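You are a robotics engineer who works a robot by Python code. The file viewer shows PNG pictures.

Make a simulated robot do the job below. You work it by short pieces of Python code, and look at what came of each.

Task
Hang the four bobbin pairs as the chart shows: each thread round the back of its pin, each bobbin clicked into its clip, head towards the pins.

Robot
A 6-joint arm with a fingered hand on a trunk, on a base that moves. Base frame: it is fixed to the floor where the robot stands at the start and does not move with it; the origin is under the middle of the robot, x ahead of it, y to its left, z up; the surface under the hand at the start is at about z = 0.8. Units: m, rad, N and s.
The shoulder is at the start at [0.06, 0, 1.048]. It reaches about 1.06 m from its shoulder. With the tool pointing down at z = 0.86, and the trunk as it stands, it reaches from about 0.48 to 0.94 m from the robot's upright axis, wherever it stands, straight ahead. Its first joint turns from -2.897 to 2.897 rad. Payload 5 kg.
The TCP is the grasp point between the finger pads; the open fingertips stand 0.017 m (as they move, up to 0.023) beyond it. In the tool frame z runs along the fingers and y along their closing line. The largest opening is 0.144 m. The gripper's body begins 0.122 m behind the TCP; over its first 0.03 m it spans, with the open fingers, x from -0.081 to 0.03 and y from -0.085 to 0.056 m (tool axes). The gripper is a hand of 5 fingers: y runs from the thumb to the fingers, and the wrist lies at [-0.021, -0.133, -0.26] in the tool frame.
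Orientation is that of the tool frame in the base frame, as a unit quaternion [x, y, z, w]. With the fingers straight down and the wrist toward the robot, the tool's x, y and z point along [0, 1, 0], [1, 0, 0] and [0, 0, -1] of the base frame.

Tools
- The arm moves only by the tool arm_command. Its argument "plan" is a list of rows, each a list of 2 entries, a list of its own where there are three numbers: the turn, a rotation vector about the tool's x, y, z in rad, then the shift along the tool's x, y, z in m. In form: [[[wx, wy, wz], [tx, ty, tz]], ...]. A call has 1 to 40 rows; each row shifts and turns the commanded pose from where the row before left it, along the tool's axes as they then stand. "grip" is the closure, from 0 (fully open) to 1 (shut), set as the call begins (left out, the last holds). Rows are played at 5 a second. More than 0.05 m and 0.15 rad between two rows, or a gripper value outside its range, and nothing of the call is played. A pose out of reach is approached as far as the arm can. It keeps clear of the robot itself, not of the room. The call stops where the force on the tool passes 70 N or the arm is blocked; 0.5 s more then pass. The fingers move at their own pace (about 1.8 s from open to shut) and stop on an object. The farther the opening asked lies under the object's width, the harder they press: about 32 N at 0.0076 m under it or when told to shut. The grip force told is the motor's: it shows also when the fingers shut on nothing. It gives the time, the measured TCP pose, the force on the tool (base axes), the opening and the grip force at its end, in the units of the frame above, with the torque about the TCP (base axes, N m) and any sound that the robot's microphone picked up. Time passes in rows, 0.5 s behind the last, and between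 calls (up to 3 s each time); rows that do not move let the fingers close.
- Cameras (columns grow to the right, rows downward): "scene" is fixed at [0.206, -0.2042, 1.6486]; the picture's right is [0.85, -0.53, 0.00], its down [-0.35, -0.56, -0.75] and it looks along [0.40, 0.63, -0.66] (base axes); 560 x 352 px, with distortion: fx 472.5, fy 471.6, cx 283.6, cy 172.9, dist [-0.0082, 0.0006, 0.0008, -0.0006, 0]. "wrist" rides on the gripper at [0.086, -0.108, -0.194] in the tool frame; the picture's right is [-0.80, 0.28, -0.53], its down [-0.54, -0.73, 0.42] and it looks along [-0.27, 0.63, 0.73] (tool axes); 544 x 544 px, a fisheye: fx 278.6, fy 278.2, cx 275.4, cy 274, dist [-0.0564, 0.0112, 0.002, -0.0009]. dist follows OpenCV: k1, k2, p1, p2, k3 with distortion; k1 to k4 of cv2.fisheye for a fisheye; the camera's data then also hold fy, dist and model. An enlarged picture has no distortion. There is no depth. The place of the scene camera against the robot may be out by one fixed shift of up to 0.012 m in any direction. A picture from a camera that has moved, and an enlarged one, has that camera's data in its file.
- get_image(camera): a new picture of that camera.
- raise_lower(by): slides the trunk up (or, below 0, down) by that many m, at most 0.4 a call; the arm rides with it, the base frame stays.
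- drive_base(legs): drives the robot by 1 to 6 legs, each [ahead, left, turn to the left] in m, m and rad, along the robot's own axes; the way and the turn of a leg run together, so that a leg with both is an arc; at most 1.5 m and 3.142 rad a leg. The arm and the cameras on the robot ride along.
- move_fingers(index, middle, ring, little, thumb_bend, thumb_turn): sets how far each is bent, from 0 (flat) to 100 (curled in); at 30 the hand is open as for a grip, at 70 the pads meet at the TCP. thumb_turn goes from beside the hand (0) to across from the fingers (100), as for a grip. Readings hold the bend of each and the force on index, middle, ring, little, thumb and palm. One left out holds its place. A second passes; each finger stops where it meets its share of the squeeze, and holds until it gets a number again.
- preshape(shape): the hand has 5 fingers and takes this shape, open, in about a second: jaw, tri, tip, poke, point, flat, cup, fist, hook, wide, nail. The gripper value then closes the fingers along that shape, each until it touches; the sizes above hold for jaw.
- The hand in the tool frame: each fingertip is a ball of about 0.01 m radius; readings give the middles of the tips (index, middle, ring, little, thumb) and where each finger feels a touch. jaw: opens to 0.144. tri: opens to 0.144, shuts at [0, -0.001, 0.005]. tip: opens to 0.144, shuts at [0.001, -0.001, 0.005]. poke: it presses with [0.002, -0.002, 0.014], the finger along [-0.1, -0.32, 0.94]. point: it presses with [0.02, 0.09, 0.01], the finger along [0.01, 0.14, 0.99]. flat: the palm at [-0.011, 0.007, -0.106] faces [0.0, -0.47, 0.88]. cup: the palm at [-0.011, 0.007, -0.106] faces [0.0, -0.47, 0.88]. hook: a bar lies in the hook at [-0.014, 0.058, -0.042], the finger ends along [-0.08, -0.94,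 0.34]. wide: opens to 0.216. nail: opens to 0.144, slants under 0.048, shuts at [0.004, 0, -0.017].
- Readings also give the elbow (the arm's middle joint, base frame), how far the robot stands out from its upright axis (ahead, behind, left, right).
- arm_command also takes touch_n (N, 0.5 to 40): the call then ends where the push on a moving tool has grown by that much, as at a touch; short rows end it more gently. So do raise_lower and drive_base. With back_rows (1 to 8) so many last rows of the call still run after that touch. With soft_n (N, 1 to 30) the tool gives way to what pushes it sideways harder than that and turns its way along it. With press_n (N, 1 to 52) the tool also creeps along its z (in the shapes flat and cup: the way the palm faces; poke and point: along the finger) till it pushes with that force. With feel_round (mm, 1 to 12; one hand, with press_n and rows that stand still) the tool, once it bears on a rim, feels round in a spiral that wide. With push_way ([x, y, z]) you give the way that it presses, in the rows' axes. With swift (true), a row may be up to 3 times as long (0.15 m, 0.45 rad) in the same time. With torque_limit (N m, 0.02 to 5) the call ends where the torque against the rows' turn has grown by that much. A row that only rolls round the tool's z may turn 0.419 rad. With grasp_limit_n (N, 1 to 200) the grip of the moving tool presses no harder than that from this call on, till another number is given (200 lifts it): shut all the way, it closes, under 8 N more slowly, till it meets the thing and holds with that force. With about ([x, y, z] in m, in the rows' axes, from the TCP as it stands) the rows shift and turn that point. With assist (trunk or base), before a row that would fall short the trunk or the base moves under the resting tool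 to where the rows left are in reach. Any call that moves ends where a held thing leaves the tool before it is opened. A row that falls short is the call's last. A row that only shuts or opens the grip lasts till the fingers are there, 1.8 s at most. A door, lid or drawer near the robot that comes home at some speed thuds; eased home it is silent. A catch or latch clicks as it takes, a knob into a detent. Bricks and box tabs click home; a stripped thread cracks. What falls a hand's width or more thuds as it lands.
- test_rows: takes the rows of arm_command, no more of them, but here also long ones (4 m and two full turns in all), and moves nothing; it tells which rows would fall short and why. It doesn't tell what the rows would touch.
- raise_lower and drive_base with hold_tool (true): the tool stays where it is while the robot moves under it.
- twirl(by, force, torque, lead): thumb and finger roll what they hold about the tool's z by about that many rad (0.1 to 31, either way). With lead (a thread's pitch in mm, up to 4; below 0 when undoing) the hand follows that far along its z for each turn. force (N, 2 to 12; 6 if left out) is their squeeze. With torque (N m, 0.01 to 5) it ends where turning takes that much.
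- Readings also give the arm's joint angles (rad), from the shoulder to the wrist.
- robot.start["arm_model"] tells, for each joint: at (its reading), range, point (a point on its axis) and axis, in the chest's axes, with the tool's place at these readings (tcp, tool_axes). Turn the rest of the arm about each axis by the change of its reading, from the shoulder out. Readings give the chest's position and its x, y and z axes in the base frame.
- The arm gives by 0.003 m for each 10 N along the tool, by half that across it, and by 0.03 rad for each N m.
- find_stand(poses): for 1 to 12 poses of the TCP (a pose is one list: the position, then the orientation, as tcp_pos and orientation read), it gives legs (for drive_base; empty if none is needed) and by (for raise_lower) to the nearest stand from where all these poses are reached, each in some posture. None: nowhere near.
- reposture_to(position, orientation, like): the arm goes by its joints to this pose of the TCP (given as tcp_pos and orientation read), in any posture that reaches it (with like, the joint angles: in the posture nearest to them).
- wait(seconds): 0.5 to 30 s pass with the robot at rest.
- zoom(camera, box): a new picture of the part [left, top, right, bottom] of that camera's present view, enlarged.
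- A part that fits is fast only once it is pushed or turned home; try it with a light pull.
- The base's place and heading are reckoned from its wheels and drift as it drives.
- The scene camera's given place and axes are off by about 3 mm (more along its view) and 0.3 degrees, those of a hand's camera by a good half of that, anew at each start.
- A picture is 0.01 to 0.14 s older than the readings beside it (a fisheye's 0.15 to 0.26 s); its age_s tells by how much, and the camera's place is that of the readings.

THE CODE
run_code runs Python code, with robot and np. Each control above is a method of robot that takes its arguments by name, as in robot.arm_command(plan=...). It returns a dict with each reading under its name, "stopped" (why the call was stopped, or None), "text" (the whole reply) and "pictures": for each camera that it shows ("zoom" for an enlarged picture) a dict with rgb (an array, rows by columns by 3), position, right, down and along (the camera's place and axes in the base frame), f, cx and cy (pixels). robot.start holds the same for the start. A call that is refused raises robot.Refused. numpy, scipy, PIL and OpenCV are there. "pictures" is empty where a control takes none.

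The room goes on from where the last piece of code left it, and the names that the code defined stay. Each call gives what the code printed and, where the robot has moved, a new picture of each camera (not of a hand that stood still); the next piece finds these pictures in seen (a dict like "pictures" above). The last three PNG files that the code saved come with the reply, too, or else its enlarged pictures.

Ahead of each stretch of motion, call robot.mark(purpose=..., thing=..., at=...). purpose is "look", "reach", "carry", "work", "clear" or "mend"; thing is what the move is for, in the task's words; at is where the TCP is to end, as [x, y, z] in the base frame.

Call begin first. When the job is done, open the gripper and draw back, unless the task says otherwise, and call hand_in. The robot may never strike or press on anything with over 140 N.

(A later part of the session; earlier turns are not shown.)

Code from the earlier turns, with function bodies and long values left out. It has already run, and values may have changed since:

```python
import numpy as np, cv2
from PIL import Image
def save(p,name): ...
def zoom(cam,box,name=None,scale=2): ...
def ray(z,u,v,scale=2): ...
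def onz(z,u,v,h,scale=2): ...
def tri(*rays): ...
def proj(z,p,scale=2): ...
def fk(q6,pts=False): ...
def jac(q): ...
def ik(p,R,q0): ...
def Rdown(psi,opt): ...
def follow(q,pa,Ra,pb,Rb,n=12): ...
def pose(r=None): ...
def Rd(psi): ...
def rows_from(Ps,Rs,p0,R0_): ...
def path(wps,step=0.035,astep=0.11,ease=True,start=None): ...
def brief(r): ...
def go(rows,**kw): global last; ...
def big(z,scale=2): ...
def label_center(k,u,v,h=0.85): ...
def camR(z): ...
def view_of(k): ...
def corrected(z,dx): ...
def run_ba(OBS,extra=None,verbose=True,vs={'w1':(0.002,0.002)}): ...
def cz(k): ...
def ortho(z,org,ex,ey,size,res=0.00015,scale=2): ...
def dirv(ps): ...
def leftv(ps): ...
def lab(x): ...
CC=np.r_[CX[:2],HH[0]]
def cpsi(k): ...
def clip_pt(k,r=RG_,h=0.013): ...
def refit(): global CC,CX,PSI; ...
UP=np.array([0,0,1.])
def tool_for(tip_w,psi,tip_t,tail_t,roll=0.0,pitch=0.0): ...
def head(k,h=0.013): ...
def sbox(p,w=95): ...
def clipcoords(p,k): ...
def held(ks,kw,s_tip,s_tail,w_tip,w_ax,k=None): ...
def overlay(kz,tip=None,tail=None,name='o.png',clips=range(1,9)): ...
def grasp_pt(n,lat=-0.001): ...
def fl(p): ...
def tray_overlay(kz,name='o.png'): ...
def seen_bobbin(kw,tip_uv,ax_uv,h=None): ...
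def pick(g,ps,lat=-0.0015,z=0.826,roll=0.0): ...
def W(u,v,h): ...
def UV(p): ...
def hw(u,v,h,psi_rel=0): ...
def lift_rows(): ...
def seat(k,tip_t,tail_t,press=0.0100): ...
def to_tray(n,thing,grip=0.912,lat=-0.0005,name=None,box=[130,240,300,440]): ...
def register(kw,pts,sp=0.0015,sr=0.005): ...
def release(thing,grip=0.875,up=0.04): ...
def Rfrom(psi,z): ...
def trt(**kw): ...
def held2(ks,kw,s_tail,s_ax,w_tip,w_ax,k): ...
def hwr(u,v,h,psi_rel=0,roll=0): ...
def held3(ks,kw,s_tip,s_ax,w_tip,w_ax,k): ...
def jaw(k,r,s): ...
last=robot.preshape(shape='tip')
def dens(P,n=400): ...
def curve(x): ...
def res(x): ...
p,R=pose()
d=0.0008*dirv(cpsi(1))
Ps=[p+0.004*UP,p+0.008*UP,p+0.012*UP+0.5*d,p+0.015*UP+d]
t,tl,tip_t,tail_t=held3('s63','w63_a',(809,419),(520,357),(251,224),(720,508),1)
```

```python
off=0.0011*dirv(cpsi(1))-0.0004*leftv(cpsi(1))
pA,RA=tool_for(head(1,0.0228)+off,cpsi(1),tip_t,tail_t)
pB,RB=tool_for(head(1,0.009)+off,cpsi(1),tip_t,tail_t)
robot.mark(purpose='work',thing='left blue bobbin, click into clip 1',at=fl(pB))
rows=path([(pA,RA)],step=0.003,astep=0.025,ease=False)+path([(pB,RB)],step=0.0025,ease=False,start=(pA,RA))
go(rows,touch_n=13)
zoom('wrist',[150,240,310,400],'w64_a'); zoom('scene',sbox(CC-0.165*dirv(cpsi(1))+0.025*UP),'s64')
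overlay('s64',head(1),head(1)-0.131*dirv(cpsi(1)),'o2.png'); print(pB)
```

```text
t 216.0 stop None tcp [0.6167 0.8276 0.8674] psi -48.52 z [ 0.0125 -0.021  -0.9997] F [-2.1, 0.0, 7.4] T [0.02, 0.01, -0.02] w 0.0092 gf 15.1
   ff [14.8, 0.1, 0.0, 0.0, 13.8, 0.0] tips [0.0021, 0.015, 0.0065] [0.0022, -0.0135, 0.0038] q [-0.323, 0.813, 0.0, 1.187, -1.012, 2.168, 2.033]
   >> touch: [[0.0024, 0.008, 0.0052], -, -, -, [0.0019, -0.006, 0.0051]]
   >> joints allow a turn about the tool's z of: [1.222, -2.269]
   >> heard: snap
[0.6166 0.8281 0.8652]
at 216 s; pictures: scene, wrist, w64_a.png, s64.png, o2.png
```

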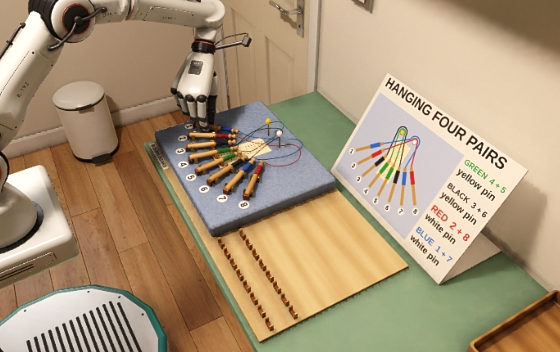

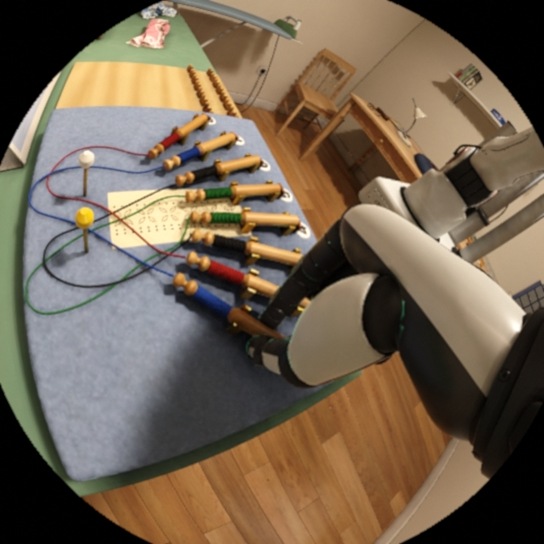

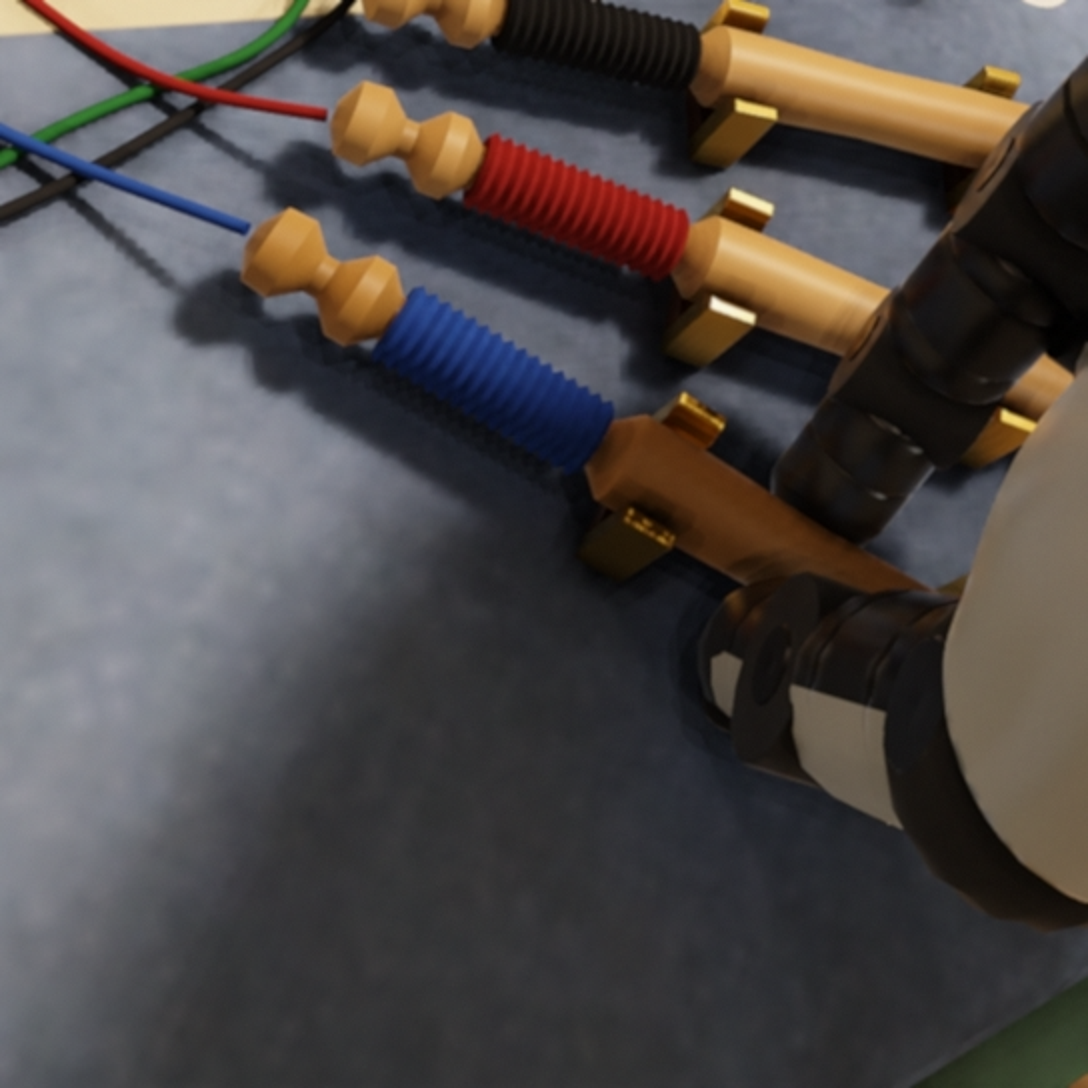

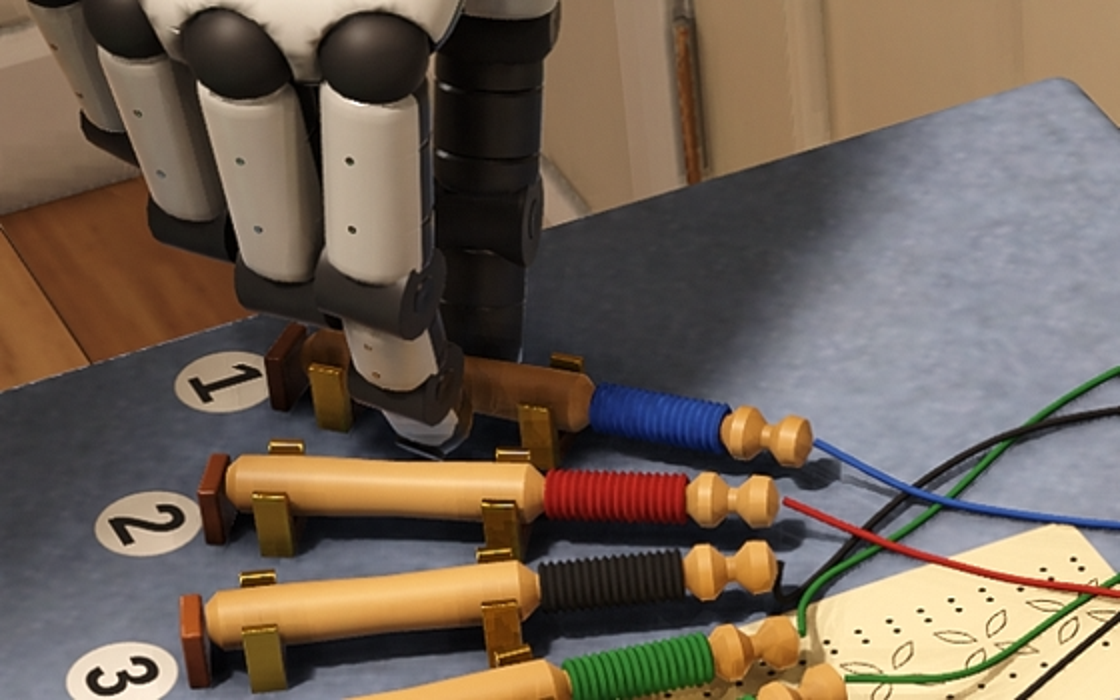

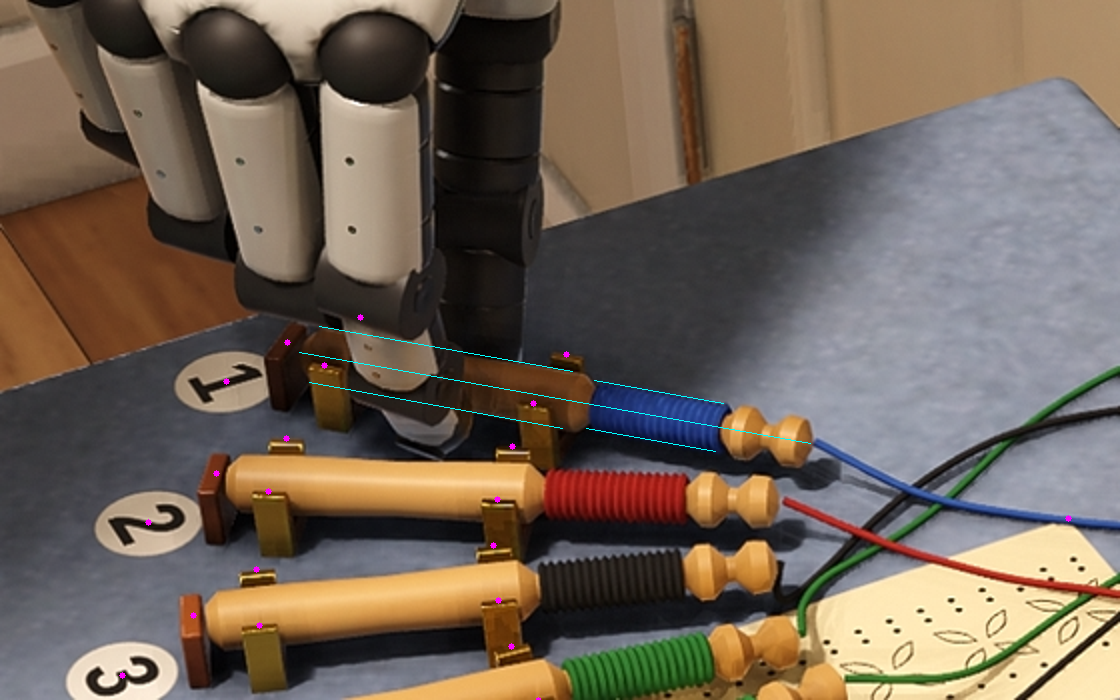

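```python
release('left blue bobbin',grip=0.875,up=0.04)
if 'pop' not in last['text']:
    p,R=pose(); pe=p+np.array([-0.05,0.02,0.12])
    robot.mark(purpose='clear',thing='bobbin board',at=fl(pe))
    go(path([(p+np.array([-0.008,0.003,0.05]),R),(pe,Rd(cpsi(2)))],step=0.022),grip=0.0,grasp_limit_n=200)
zoom('scene',[180,105,320,215],'s65'); zoom('wrist',[40,190,300,450],'w65_a'); zoom('scene',[350,110,500,230],'s65c')
```

```text
t 217.7 stop None tcp [0.6144 0.8274 0.9026] psi -48.41 z [ 0.0123 -0.0165 -0.9998] F [-0.8, -0.2, -0.3] T [0.01, 0.02, 0.02] w 0.0177 gf 0.0
   ff [0.0, 0.0, 0.0, 0.0, 0.0, 0.0] tips [0.0011, 0.019, 0.0058] [-0.001, -0.0201, 0.0041] q [-0.323, 0.768, 0.0, 1.171, -1.073, 2.262, 1.957]
   >> joints allow a turn about the tool's z of: [1.222, -2.269]
t 220.0 stop None tcp [0.5657 0.8492 1.0245] psi -36.00 z [ 0.0032 -0.0031 -1.    ] F [-0.4, 0.0, 0.7] T [0.02, 0.04, -0.02] w 0.1439 gf 0.1
   ff [0.0, 0.0, 0.1, 0.1, 0.0, 0.1] tips [0.0, 0.081, 0.0037] [0.0002, -0.0831, 0.0035] q [-0.41, 0.51, 0.0, 1.283, -1.281, 2.457, 1.644]
   >> joints allow a turn about the tool's z of: [1.571, -2.269]
at 220 s; pictures: scene, wrist, s65.png, w65_a.png, s65c.png
```

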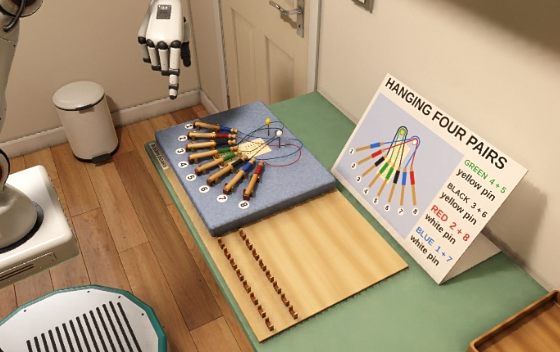

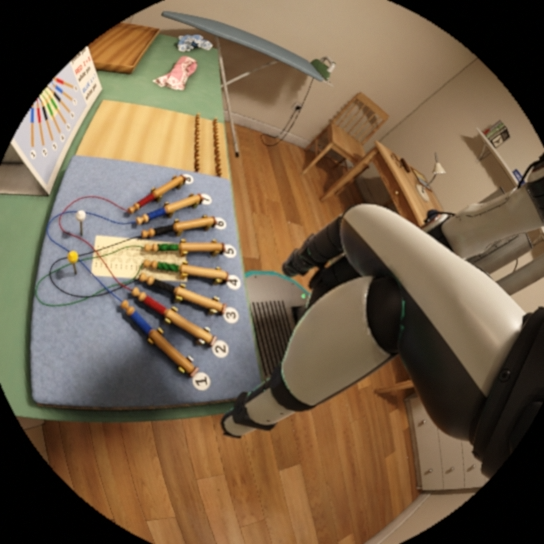

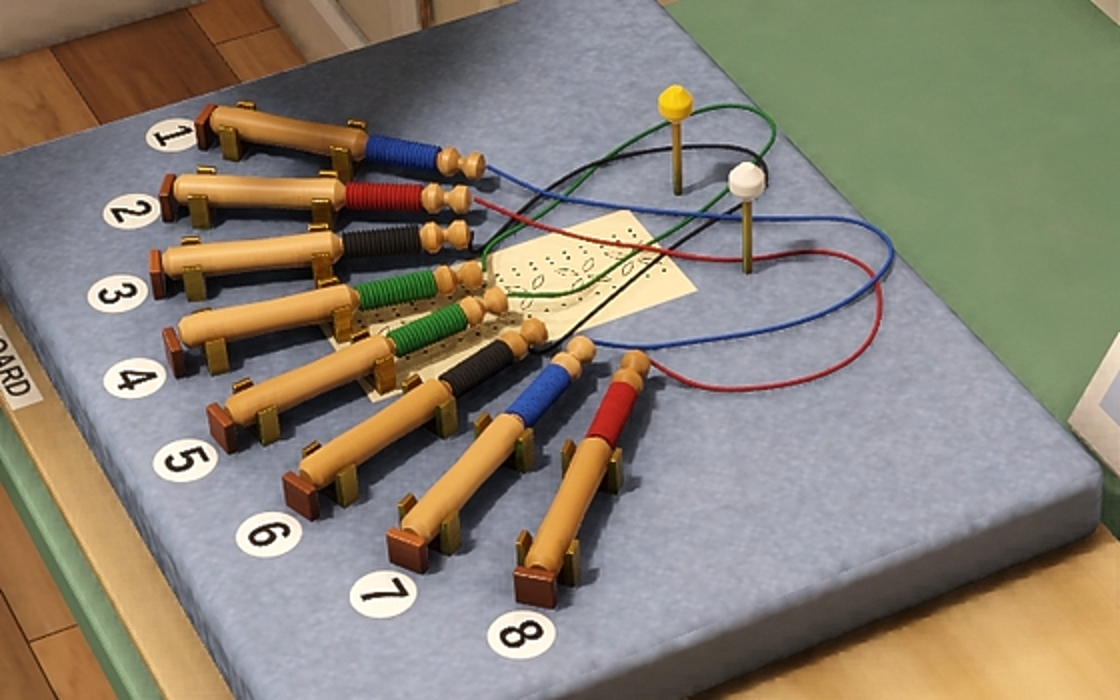

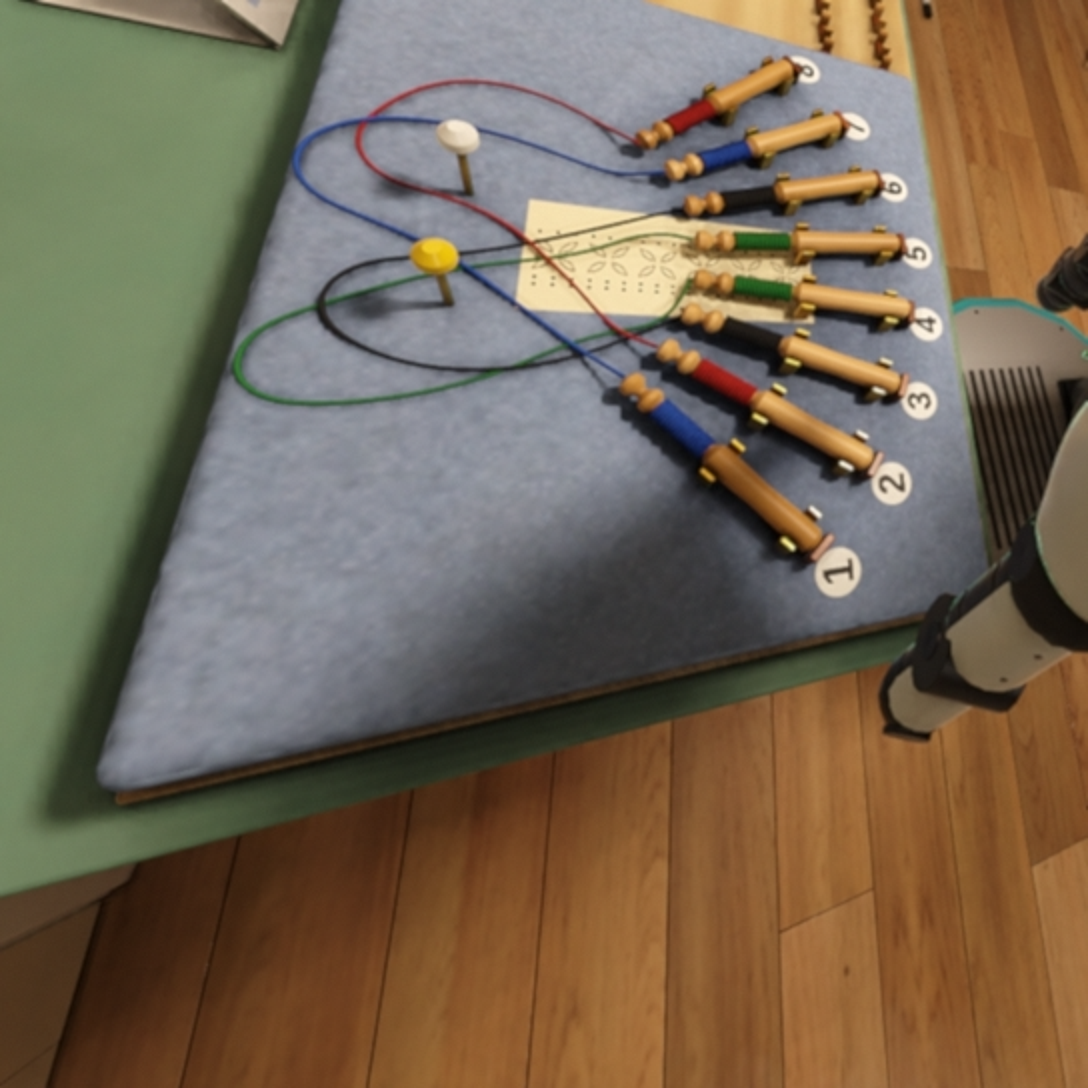

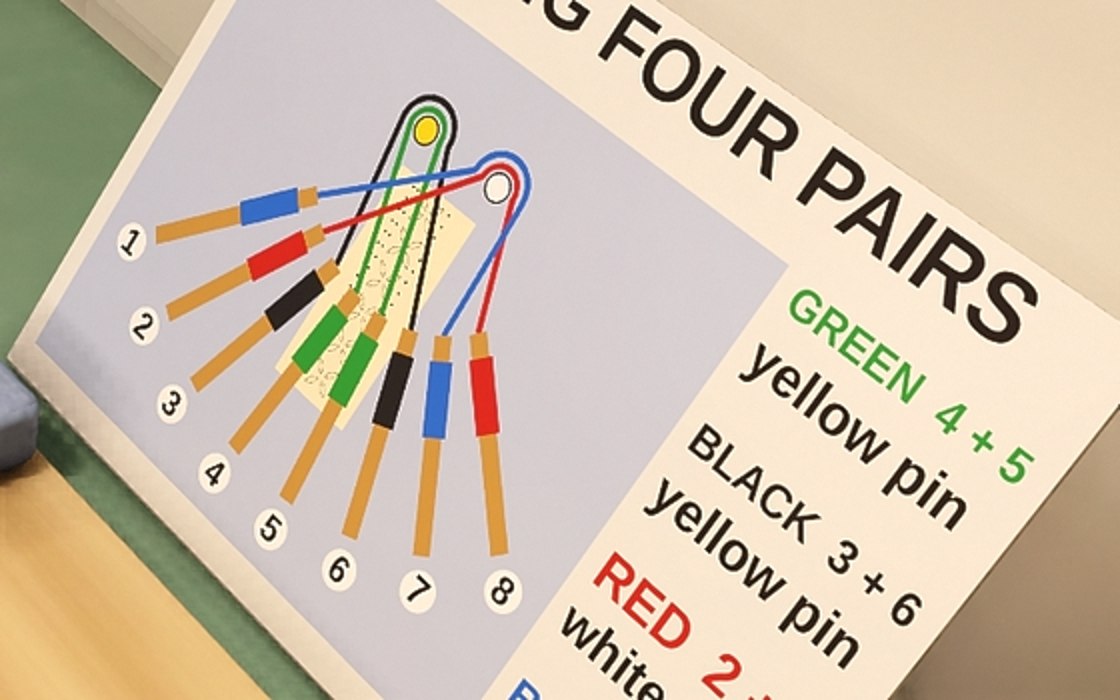

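```python
zoom('scene',sbox(CC-0.165*dirv(cpsi(2))+0.025*UP),'s66')
def crop(k): return big(cz(k))[435:520,700:850]
im=np.vstack([np.hstack([crop(k) for k in ks_]) for ks_ in (('s45','s47'),('s50','s66'))])
Image.fromarray(im).resize((im.shape[1]*4,im.shape[0]*4),Image.BICUBIC).save('c.png')
def mask(k):
    a=crop(k).astype(float); return cv2.GaussianBlur(((a[...,0]-a[...,2])/(a.sum(2)+30)>0.12).astype(np.float32),(0,0),1)[5:78,28:130]
for k in ('s45','s46','s47','s48','s50','s66'):
    M=cv2.moments(mask(k)); print(k,round(M['m10']/M['m00'],2),round(M['m01']/M['m00'],2),round(M['m00']))
zoom('scene',[180,110,275,210],'s67')
z=cz('s67'); im=big(z).copy()
for k in range(1,9):
    a,b=head(k),head(k)-0.131*dirv(cpsi(k))
    cv2.line(im,tuple(proj(z,a).round().astype(int).tolist()),tuple(proj(z,b).round().astype(int).tolist()),(0,255,255),1)
Image.fromarray(im).save('o.png')
zoom('scene',[240,112,310,170],'s68')
```

```text
s45 48.26 36.01 4396
s46 48.43 35.35 4502
s47 48.24 34.84 4639
s48 48.39 35.0 4885
s50 48.28 34.83 4671
s66 48.47 34.51 4721
at 220 s; pictures: s67.png, o.png, s68.png
```

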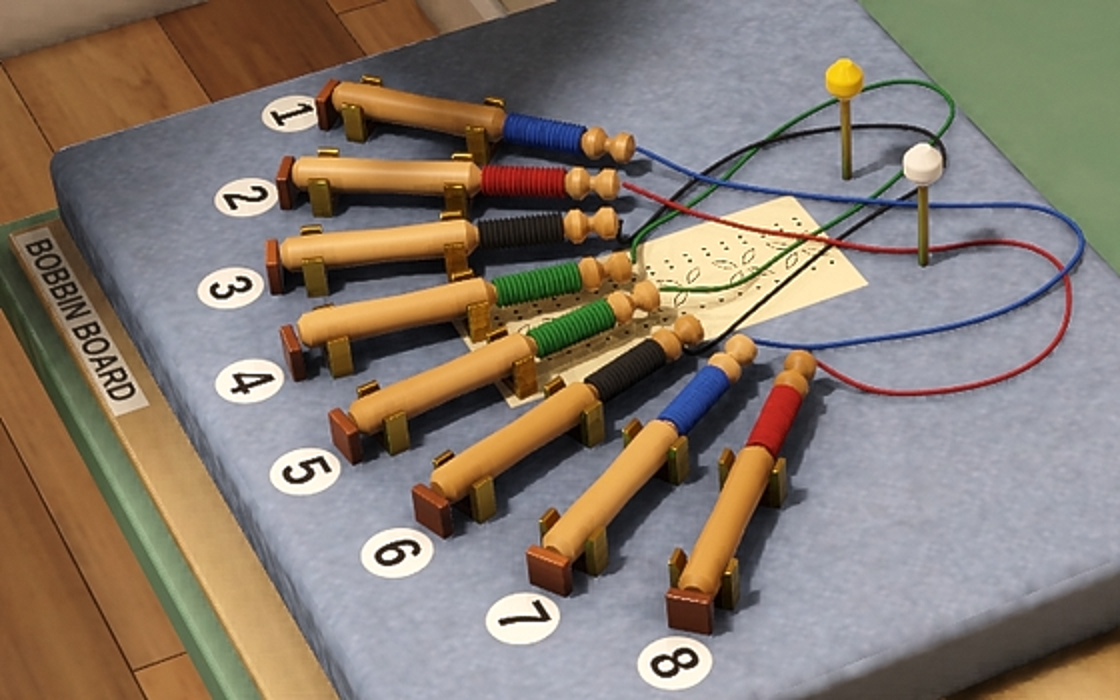

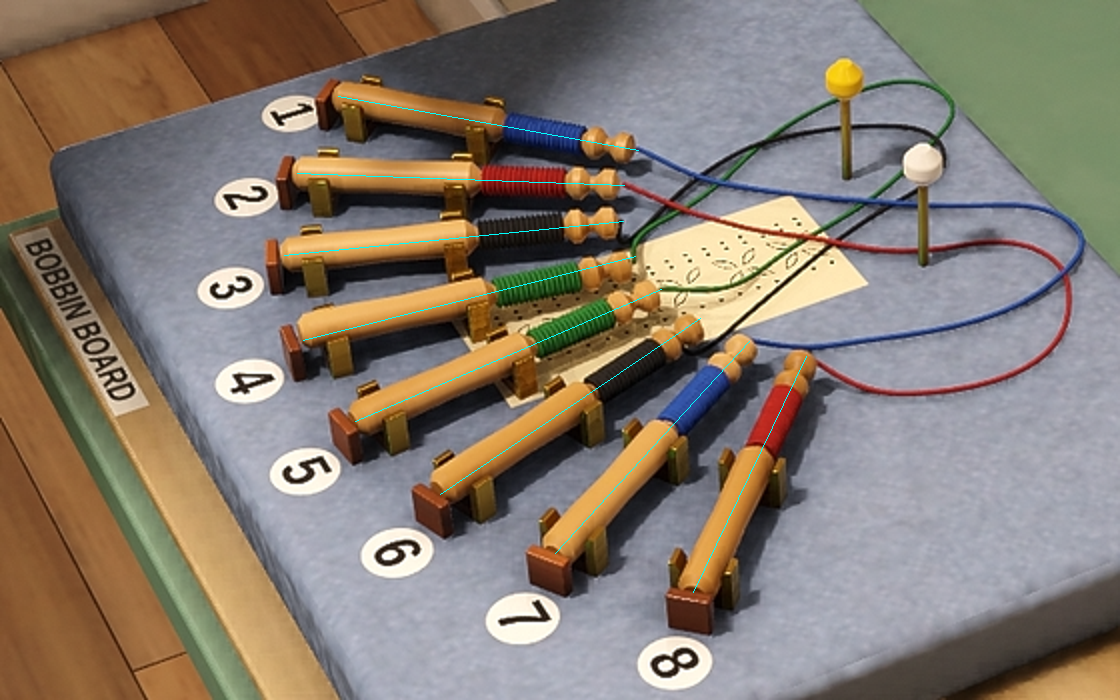

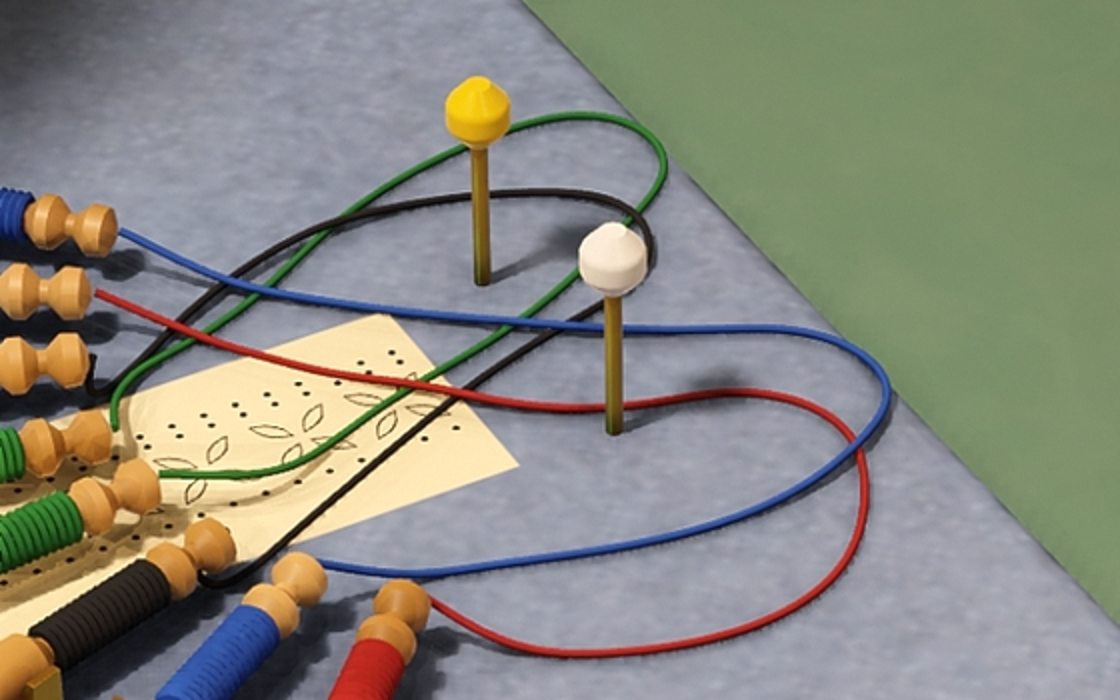

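View c.png

```text
The path c.png is not an absolute path, it should start with `/`. Maybe you meant /c.png?
```

```python
im=np.vstack([np.hstack([crop(k) for k in ks_]) for ks_ in (('s45','s47'),('s50','s66'))])
Image.fromarray(im).resize((im.shape[1]*4,im.shape[0]*4),Image.BICUBIC).save('c2.png')
```

```text
at 220 s; pictures: c2.png
```

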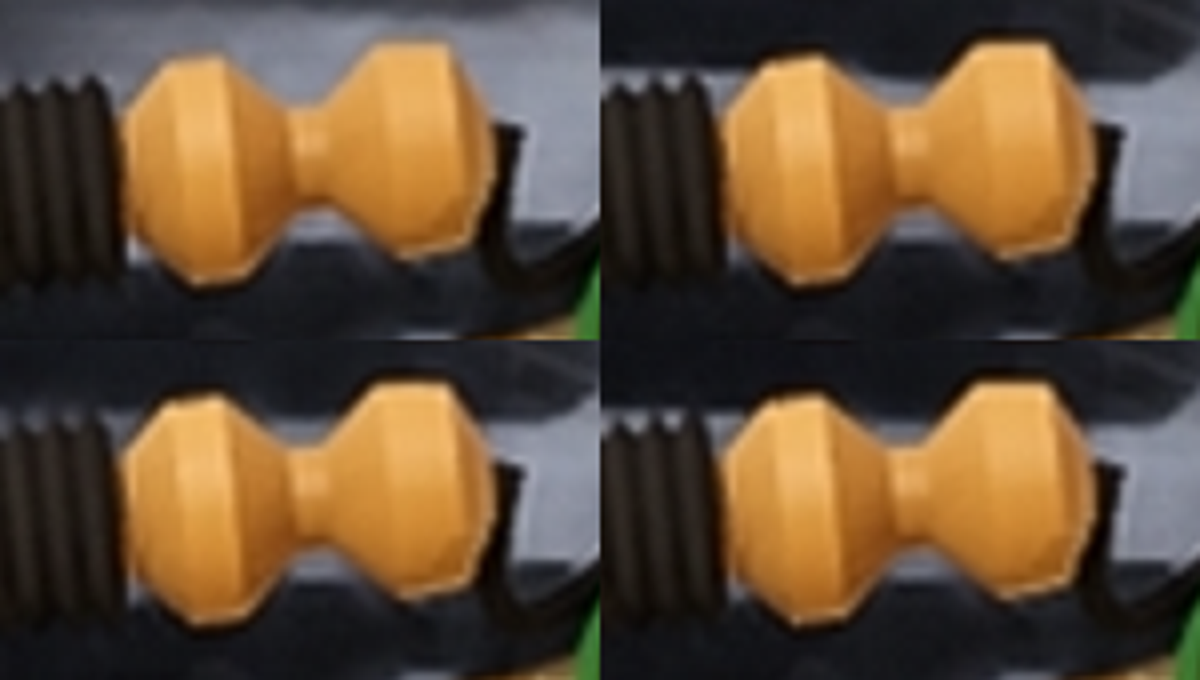

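Request:
hand_in()

```text
Handed in.
```

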